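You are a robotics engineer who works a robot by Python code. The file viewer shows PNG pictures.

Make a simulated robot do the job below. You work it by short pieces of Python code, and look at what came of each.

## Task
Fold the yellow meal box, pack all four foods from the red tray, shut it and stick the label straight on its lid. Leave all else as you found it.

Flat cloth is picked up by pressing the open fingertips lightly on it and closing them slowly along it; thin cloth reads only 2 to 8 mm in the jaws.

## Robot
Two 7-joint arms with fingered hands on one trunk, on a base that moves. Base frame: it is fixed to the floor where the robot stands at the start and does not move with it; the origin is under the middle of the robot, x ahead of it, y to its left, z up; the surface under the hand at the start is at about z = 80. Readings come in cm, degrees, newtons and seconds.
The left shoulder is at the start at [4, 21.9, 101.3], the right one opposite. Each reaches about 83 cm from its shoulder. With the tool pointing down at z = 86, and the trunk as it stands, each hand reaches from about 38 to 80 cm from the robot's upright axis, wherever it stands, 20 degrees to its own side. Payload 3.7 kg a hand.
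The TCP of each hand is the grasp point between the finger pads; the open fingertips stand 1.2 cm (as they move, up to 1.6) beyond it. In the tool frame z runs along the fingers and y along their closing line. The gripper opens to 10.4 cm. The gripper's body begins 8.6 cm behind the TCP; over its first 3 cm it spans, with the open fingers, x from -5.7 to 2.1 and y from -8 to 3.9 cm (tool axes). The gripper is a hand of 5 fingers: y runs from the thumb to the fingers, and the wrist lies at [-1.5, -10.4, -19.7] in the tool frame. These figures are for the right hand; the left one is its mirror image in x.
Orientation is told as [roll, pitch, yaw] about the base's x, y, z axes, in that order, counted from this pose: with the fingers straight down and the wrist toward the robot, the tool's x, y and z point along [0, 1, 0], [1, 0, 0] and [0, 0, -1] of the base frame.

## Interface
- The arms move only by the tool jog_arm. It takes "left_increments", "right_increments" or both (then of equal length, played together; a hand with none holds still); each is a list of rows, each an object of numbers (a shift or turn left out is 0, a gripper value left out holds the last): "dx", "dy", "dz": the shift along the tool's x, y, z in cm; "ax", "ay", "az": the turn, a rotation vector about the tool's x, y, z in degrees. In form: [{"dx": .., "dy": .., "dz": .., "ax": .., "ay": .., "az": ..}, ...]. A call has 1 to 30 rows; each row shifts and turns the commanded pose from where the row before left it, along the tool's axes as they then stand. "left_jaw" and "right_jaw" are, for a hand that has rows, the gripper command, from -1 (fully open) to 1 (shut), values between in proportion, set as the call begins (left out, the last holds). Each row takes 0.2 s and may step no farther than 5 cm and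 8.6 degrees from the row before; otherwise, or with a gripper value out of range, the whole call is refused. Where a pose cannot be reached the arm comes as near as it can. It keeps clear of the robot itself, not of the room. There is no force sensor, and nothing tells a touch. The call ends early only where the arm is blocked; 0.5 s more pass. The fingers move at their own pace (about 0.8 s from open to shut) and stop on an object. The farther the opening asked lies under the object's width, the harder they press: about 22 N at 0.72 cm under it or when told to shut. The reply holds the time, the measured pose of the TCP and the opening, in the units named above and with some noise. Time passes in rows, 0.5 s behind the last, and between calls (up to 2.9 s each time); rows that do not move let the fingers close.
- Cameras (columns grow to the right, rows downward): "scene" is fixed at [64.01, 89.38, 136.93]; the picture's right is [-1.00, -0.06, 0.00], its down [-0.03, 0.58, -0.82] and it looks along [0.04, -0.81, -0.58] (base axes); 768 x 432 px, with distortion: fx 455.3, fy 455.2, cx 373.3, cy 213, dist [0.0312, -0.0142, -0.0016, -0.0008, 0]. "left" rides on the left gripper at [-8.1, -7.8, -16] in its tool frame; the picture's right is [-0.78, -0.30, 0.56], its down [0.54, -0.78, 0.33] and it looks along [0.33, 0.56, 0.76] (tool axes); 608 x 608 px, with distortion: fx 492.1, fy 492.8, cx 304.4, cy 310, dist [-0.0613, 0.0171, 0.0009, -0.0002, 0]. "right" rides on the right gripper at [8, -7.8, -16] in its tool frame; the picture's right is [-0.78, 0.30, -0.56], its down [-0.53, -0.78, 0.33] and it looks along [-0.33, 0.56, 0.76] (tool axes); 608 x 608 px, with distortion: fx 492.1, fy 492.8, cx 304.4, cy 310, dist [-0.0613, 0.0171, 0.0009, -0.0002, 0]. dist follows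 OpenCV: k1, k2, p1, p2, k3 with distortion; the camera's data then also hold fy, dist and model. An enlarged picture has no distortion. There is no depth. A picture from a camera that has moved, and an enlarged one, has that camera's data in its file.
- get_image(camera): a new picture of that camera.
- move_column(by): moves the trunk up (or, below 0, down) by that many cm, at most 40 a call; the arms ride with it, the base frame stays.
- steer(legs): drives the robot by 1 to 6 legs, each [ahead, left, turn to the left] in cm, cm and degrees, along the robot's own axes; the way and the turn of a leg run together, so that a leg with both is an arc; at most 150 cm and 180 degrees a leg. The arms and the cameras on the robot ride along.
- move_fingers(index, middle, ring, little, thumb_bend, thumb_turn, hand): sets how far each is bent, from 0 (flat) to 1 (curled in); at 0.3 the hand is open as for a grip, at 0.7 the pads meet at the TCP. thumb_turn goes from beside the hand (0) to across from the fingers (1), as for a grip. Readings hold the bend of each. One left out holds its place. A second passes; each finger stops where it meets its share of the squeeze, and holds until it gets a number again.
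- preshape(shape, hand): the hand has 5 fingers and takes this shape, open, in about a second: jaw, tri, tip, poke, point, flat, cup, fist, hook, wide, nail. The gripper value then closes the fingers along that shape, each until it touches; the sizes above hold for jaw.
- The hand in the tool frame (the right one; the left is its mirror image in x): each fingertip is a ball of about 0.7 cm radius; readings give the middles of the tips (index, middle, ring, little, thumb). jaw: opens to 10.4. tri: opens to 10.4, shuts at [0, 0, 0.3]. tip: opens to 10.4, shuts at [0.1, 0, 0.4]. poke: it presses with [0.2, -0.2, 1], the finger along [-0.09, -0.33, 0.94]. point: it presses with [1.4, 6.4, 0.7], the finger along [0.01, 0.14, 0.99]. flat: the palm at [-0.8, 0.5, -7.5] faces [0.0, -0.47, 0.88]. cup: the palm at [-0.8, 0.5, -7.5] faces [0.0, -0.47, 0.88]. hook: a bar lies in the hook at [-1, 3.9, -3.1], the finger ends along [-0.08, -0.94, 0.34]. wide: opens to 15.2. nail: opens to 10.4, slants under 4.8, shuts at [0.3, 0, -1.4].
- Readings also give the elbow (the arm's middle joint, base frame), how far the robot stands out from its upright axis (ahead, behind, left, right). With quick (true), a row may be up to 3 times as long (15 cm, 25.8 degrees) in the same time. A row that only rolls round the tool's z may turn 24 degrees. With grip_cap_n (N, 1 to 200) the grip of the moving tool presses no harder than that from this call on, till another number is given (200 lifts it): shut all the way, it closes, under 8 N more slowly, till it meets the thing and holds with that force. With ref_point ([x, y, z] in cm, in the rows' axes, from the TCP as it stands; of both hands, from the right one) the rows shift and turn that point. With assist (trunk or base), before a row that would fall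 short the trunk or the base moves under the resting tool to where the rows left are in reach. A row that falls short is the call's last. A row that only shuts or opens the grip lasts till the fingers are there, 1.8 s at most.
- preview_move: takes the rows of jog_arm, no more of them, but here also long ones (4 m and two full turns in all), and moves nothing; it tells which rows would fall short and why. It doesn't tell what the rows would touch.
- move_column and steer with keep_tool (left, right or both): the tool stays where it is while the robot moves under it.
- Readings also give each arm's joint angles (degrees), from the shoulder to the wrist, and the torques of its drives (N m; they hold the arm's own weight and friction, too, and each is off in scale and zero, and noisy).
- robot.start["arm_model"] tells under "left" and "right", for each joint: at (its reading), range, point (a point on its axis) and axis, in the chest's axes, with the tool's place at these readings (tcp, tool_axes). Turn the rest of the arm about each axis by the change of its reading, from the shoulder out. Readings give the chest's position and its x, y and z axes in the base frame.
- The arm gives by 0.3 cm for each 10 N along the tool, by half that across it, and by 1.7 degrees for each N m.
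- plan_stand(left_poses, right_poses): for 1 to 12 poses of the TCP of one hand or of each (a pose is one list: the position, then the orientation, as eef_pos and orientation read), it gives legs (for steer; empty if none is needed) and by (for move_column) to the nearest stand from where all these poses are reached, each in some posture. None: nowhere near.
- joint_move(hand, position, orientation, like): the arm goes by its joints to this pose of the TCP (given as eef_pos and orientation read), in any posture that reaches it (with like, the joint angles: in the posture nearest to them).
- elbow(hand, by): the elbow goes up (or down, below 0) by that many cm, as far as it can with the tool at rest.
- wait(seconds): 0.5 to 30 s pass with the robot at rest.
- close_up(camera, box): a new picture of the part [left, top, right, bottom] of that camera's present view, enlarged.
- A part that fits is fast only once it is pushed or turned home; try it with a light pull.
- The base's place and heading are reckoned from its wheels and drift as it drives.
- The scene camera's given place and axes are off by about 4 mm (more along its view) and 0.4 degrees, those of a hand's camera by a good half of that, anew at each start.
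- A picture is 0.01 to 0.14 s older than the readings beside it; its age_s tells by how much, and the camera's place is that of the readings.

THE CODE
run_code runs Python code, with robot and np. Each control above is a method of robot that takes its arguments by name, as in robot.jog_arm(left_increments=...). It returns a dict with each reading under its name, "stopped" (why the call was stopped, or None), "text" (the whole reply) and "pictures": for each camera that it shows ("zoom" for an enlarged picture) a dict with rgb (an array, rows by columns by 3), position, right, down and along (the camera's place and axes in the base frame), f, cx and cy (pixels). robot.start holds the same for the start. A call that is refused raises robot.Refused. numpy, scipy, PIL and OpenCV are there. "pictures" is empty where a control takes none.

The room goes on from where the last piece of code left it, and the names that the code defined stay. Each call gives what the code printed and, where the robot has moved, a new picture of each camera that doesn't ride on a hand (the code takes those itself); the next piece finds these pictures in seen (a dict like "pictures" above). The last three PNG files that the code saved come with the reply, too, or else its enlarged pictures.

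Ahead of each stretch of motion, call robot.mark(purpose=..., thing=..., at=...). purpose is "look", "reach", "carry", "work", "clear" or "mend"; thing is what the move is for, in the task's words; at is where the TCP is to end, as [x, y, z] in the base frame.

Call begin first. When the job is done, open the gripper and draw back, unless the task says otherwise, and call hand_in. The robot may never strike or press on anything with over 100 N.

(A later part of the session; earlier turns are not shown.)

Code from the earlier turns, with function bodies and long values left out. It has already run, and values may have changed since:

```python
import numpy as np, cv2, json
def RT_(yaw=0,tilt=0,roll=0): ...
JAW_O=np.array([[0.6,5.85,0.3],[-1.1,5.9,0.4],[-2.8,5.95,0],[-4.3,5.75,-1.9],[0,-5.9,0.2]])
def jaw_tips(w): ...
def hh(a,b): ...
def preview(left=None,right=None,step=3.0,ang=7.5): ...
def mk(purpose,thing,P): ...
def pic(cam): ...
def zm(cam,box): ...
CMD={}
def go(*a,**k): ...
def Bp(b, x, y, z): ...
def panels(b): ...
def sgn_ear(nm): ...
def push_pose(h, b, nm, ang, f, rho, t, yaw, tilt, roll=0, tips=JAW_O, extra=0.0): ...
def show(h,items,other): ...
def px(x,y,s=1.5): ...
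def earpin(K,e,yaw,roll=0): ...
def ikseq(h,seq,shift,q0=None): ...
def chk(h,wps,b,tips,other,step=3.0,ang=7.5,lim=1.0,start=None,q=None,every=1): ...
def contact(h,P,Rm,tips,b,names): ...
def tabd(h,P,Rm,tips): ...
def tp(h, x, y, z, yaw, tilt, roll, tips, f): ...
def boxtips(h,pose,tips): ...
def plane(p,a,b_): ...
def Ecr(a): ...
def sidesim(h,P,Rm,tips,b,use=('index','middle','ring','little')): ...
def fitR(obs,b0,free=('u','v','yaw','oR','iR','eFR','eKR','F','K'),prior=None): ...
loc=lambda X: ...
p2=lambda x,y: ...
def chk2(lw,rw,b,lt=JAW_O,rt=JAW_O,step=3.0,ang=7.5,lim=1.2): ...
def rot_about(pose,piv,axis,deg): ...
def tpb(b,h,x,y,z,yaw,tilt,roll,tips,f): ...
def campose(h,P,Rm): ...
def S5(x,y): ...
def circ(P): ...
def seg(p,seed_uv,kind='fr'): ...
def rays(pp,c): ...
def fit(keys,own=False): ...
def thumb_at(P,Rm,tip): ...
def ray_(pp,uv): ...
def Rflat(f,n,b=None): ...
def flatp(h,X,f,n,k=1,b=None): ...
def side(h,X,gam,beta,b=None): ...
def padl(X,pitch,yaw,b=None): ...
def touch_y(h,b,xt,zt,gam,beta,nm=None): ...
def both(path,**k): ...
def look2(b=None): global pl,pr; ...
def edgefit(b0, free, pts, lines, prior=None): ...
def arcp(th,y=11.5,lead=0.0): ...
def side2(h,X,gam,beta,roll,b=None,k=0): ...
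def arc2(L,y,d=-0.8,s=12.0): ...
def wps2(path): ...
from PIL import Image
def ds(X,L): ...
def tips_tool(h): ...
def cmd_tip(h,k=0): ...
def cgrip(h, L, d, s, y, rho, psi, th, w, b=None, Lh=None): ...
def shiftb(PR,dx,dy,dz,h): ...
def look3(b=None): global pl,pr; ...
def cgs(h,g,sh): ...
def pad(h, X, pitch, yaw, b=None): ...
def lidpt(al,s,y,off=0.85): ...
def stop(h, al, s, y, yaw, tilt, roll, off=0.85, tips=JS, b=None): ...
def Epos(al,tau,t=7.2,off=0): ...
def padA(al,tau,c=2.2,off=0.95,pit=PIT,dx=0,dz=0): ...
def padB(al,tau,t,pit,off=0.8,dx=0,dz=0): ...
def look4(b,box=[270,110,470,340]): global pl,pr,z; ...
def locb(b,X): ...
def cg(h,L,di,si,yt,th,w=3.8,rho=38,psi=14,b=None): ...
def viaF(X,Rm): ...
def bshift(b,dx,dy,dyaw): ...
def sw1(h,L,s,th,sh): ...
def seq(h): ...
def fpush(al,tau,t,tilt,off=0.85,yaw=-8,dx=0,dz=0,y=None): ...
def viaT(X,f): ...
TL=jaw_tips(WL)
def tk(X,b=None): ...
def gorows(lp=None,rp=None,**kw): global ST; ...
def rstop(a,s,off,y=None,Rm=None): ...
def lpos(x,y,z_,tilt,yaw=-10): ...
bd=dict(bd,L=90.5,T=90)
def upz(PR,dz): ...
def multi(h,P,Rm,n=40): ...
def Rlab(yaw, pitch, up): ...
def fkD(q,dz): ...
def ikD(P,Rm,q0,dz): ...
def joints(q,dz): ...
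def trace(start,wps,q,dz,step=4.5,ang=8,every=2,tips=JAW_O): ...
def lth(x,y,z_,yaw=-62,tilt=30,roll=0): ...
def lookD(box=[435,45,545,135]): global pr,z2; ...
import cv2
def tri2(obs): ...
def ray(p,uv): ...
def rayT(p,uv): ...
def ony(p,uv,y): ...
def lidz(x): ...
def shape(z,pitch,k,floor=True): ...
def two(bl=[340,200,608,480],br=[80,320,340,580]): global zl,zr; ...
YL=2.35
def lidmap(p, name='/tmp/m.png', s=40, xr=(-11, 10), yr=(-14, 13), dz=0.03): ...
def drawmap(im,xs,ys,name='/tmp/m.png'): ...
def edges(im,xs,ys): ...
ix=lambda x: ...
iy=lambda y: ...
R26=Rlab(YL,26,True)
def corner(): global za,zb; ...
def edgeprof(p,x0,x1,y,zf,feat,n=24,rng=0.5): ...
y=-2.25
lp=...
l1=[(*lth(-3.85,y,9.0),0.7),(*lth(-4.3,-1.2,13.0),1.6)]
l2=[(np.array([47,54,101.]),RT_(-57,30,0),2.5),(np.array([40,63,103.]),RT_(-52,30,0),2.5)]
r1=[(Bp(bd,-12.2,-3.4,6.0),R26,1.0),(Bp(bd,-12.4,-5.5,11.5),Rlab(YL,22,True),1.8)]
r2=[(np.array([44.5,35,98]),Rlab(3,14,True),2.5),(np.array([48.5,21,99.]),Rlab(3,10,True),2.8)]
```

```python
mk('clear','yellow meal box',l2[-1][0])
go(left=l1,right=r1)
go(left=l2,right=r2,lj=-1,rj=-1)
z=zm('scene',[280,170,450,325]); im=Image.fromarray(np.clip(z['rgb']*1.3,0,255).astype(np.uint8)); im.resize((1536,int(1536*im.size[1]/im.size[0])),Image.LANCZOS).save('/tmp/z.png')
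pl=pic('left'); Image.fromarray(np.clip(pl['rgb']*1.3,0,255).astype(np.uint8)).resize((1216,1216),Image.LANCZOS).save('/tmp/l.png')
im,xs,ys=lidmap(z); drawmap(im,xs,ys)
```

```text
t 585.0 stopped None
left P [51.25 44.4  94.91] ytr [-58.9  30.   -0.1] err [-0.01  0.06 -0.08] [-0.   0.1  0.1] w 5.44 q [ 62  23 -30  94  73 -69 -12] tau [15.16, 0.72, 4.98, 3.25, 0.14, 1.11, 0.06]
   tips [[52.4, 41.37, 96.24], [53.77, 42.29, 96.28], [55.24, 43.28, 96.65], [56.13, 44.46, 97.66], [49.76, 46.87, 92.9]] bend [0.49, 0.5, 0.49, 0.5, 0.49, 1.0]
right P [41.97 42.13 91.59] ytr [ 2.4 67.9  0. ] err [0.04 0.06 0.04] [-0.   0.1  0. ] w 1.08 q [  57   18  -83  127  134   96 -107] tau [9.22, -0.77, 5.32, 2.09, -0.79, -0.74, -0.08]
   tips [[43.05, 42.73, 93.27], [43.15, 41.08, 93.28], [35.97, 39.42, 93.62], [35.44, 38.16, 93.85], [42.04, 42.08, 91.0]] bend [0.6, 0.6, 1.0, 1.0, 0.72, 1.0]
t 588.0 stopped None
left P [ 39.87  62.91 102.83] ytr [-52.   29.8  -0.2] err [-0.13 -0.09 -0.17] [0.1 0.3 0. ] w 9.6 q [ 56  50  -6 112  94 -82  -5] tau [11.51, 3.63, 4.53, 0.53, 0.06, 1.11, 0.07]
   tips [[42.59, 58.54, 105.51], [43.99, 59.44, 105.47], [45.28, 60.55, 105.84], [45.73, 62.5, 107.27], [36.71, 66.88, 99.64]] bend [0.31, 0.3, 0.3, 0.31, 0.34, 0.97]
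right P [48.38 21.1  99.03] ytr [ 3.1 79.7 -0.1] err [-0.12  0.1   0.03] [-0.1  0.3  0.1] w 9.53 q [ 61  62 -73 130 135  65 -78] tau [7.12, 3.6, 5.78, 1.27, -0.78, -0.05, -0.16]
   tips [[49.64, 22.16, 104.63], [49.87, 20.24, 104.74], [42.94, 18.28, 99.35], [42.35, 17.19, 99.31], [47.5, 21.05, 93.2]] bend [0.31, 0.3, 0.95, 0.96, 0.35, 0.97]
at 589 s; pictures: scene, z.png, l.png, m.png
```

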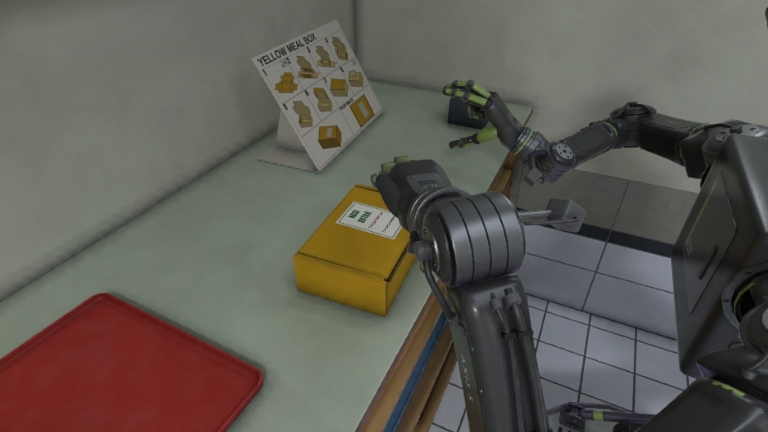

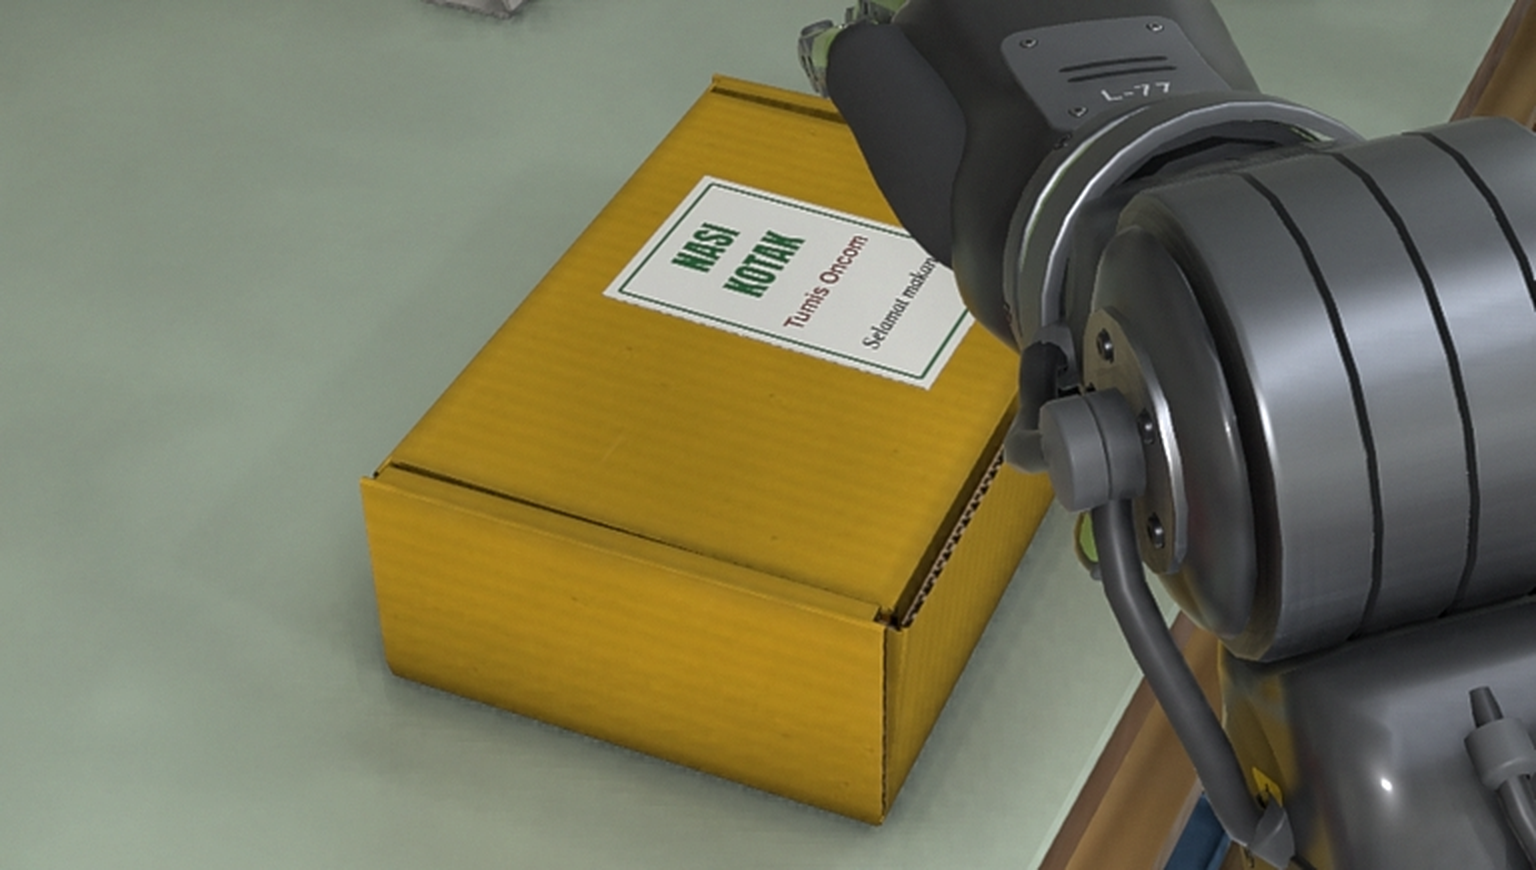

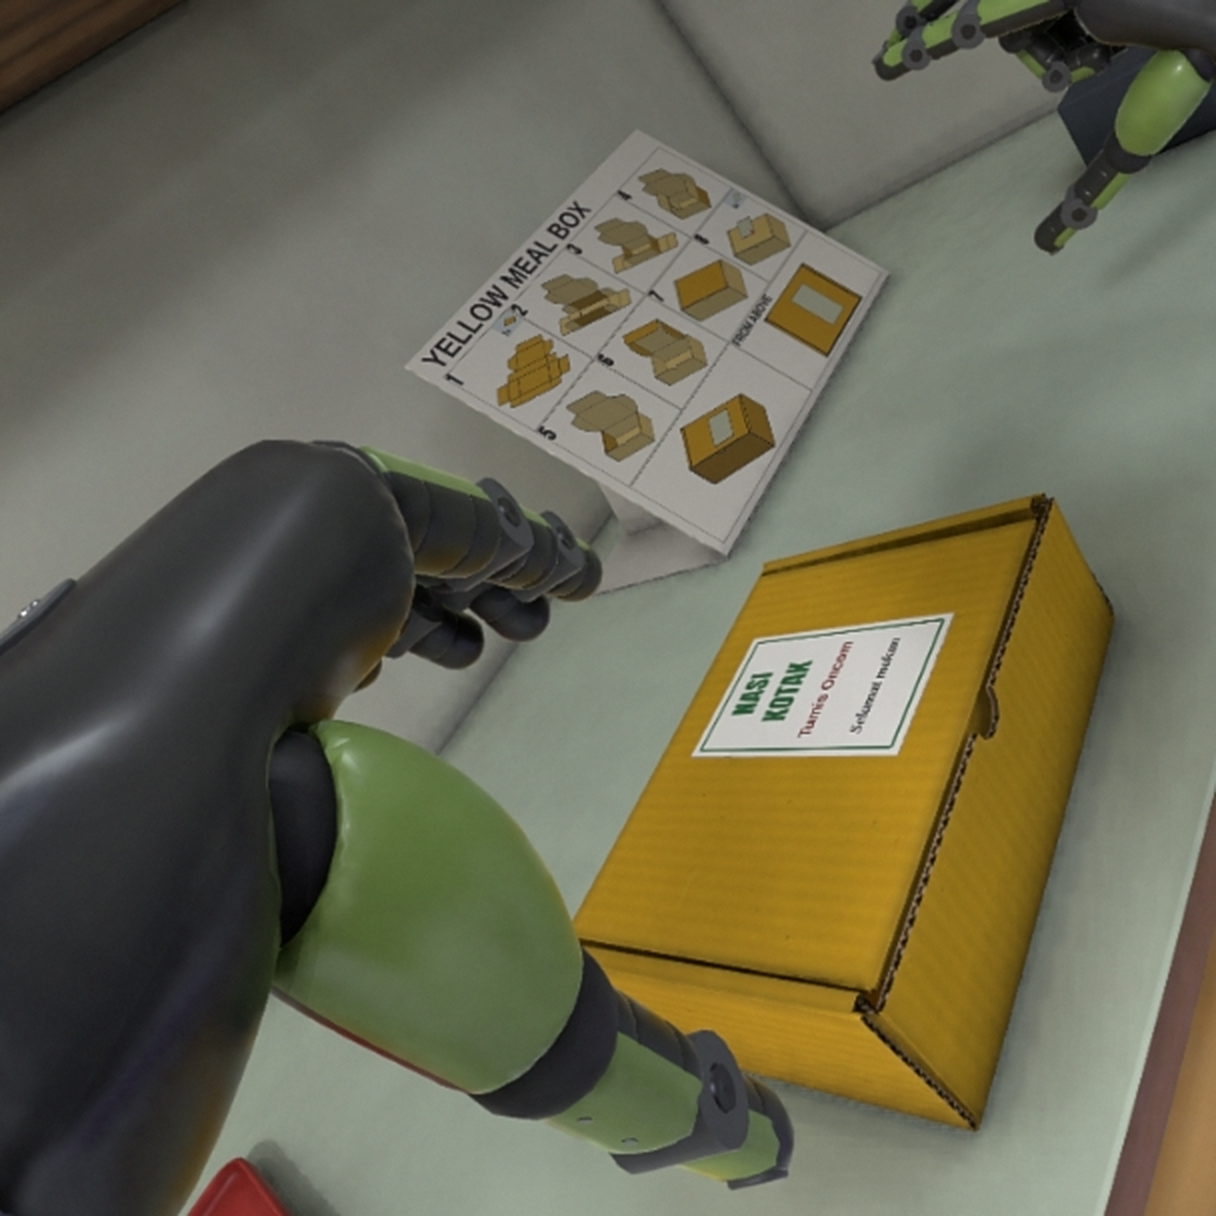

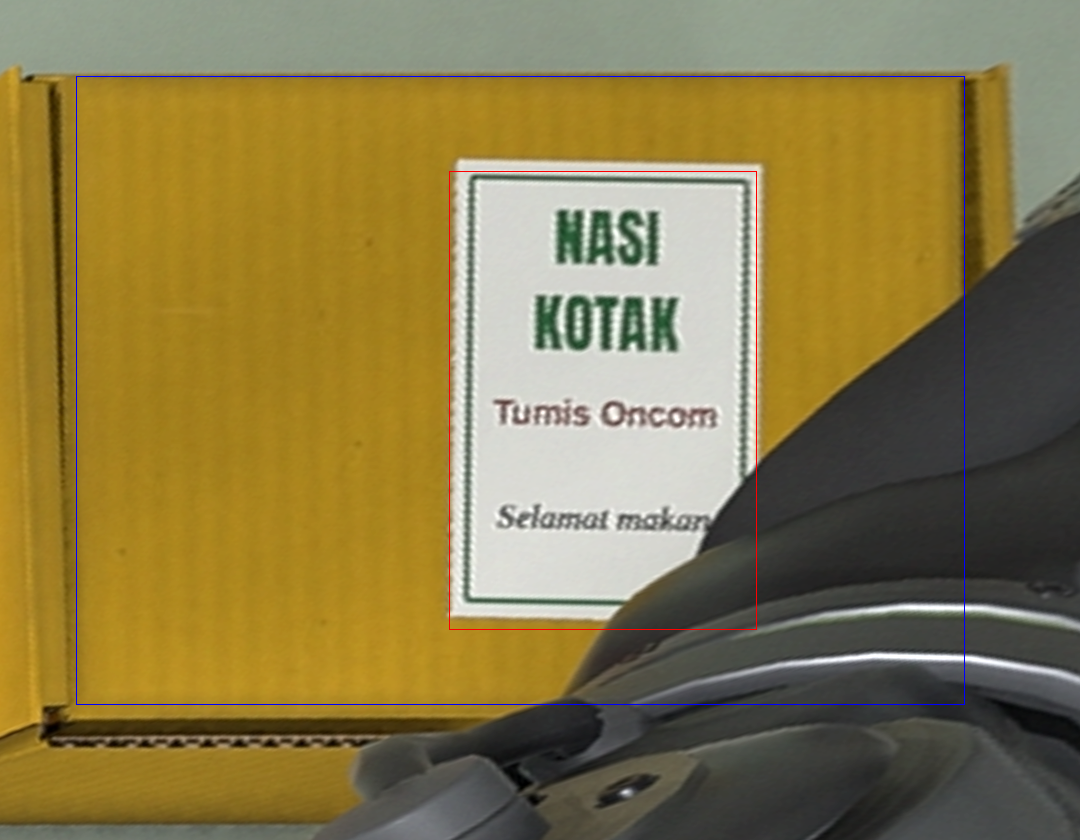

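```python
a=zm('left',[270,230,580,580])
robot.wait(seconds=3)
b=zm('left',[270,230,580,580])
print('change',np.abs(cv2.GaussianBlur(a['rgb'],(0,0),2).astype(int)-cv2.GaussianBlur(b['rgb'],(0,0),2)).max())
Image.fromarray(np.clip(b['rgb']*1.3,0,255).astype(np.uint8)).resize((1216,1216),Image.LANCZOS).save('/tmp/l.png')
s0=robot.start['pictures']['scene']['rgb']; s1=pic('scene')['rgb']
Image.fromarray(np.vstack([s0,s1,((s0.astype(int)+s1)//2).astype(np.uint8)])).save('/tmp/cmp.png')
im,xs,ys=lidmap(b); drawmap(im,xs,ys)
f=im.astype(float); wh=f[...,2]/(f[...,0]+1); m=(wh>0.6).astype(np.uint8); m[:ix(7.2)]=0; m[ix(-7):]=0; m[:,:iy(4)]=0; m[:,iy(-8):]=0
m=cv2.morphologyEx(m,cv2.MORPH_CLOSE,np.ones((15,15),np.uint8))
c=max(cv2.findContours(m,cv2.RETR_EXTERNAL,cv2.CHAIN_APPROX_NONE)[0],key=cv2.contourArea); (cx_,cy_),(w_,h_),an=cv2.minAreaRect(c)
print('label centre',round(10-cy_/40,2),round(13-cx_/40,2),'size',round(w_/40,2),round(h_/40,2),'angle',round(an,2))
```

```text
change 9
label centre 0.11 -2.24 size 7.7 11.47 angle 1.06
at 595 s; pictures: scene, l.png, cmp.png, m.png
```

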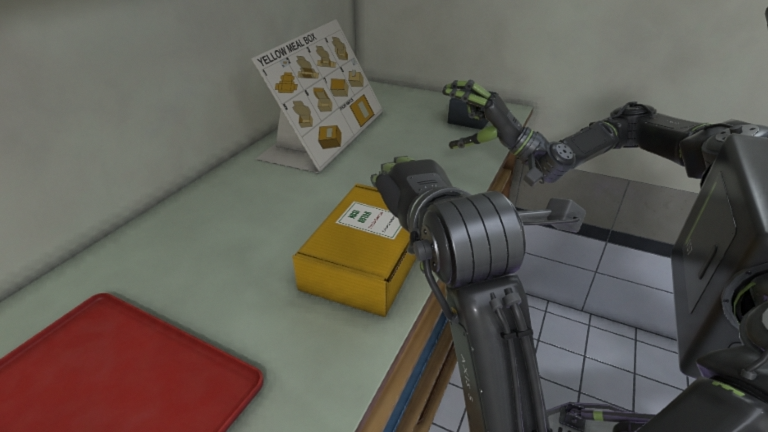

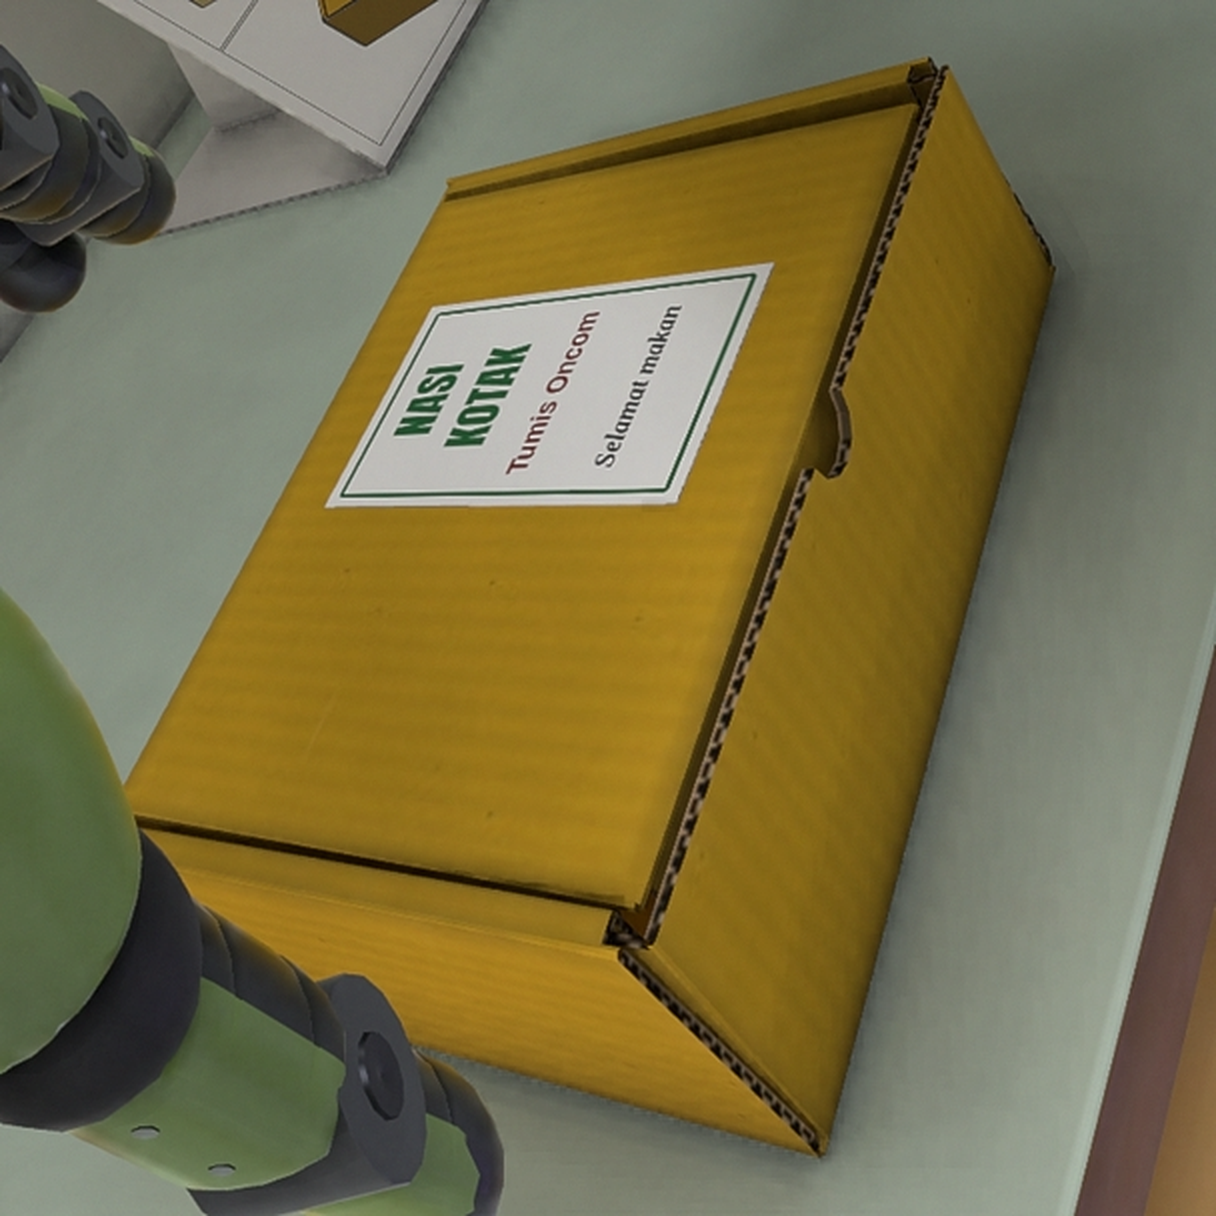

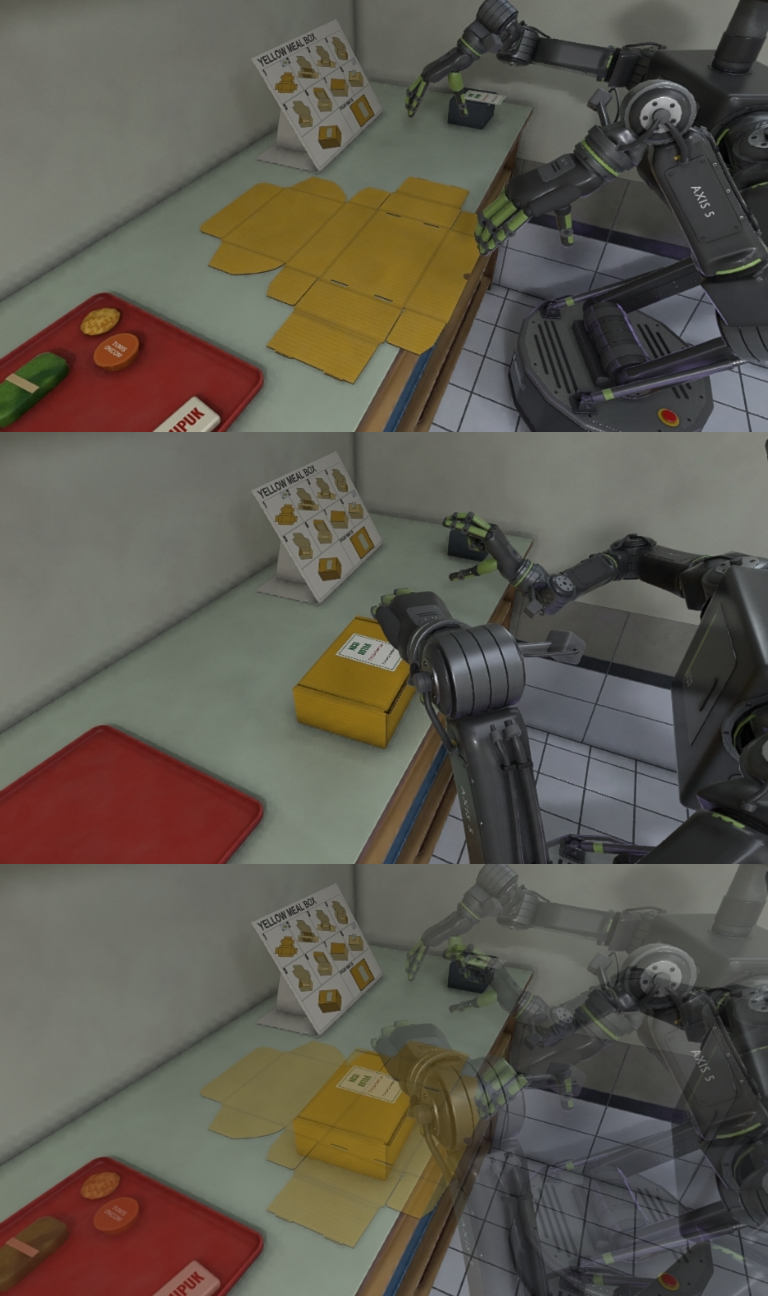

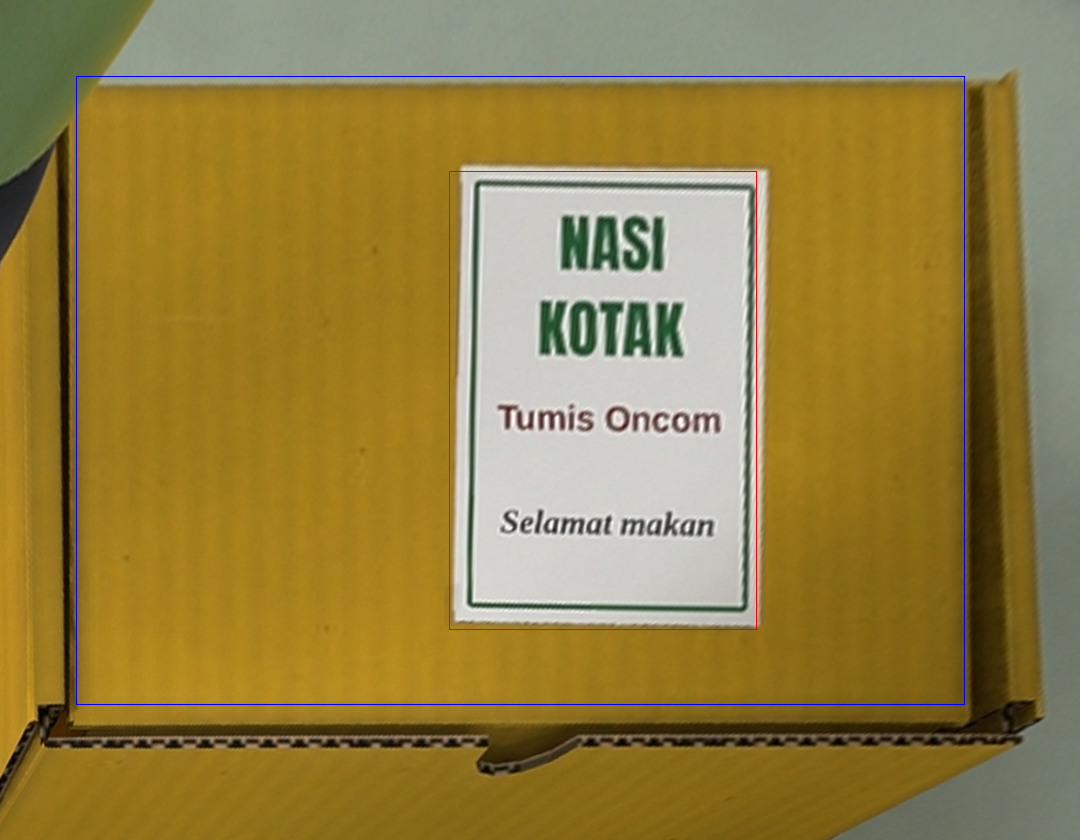

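Request:
hand_in()

```text
Handed in.
```

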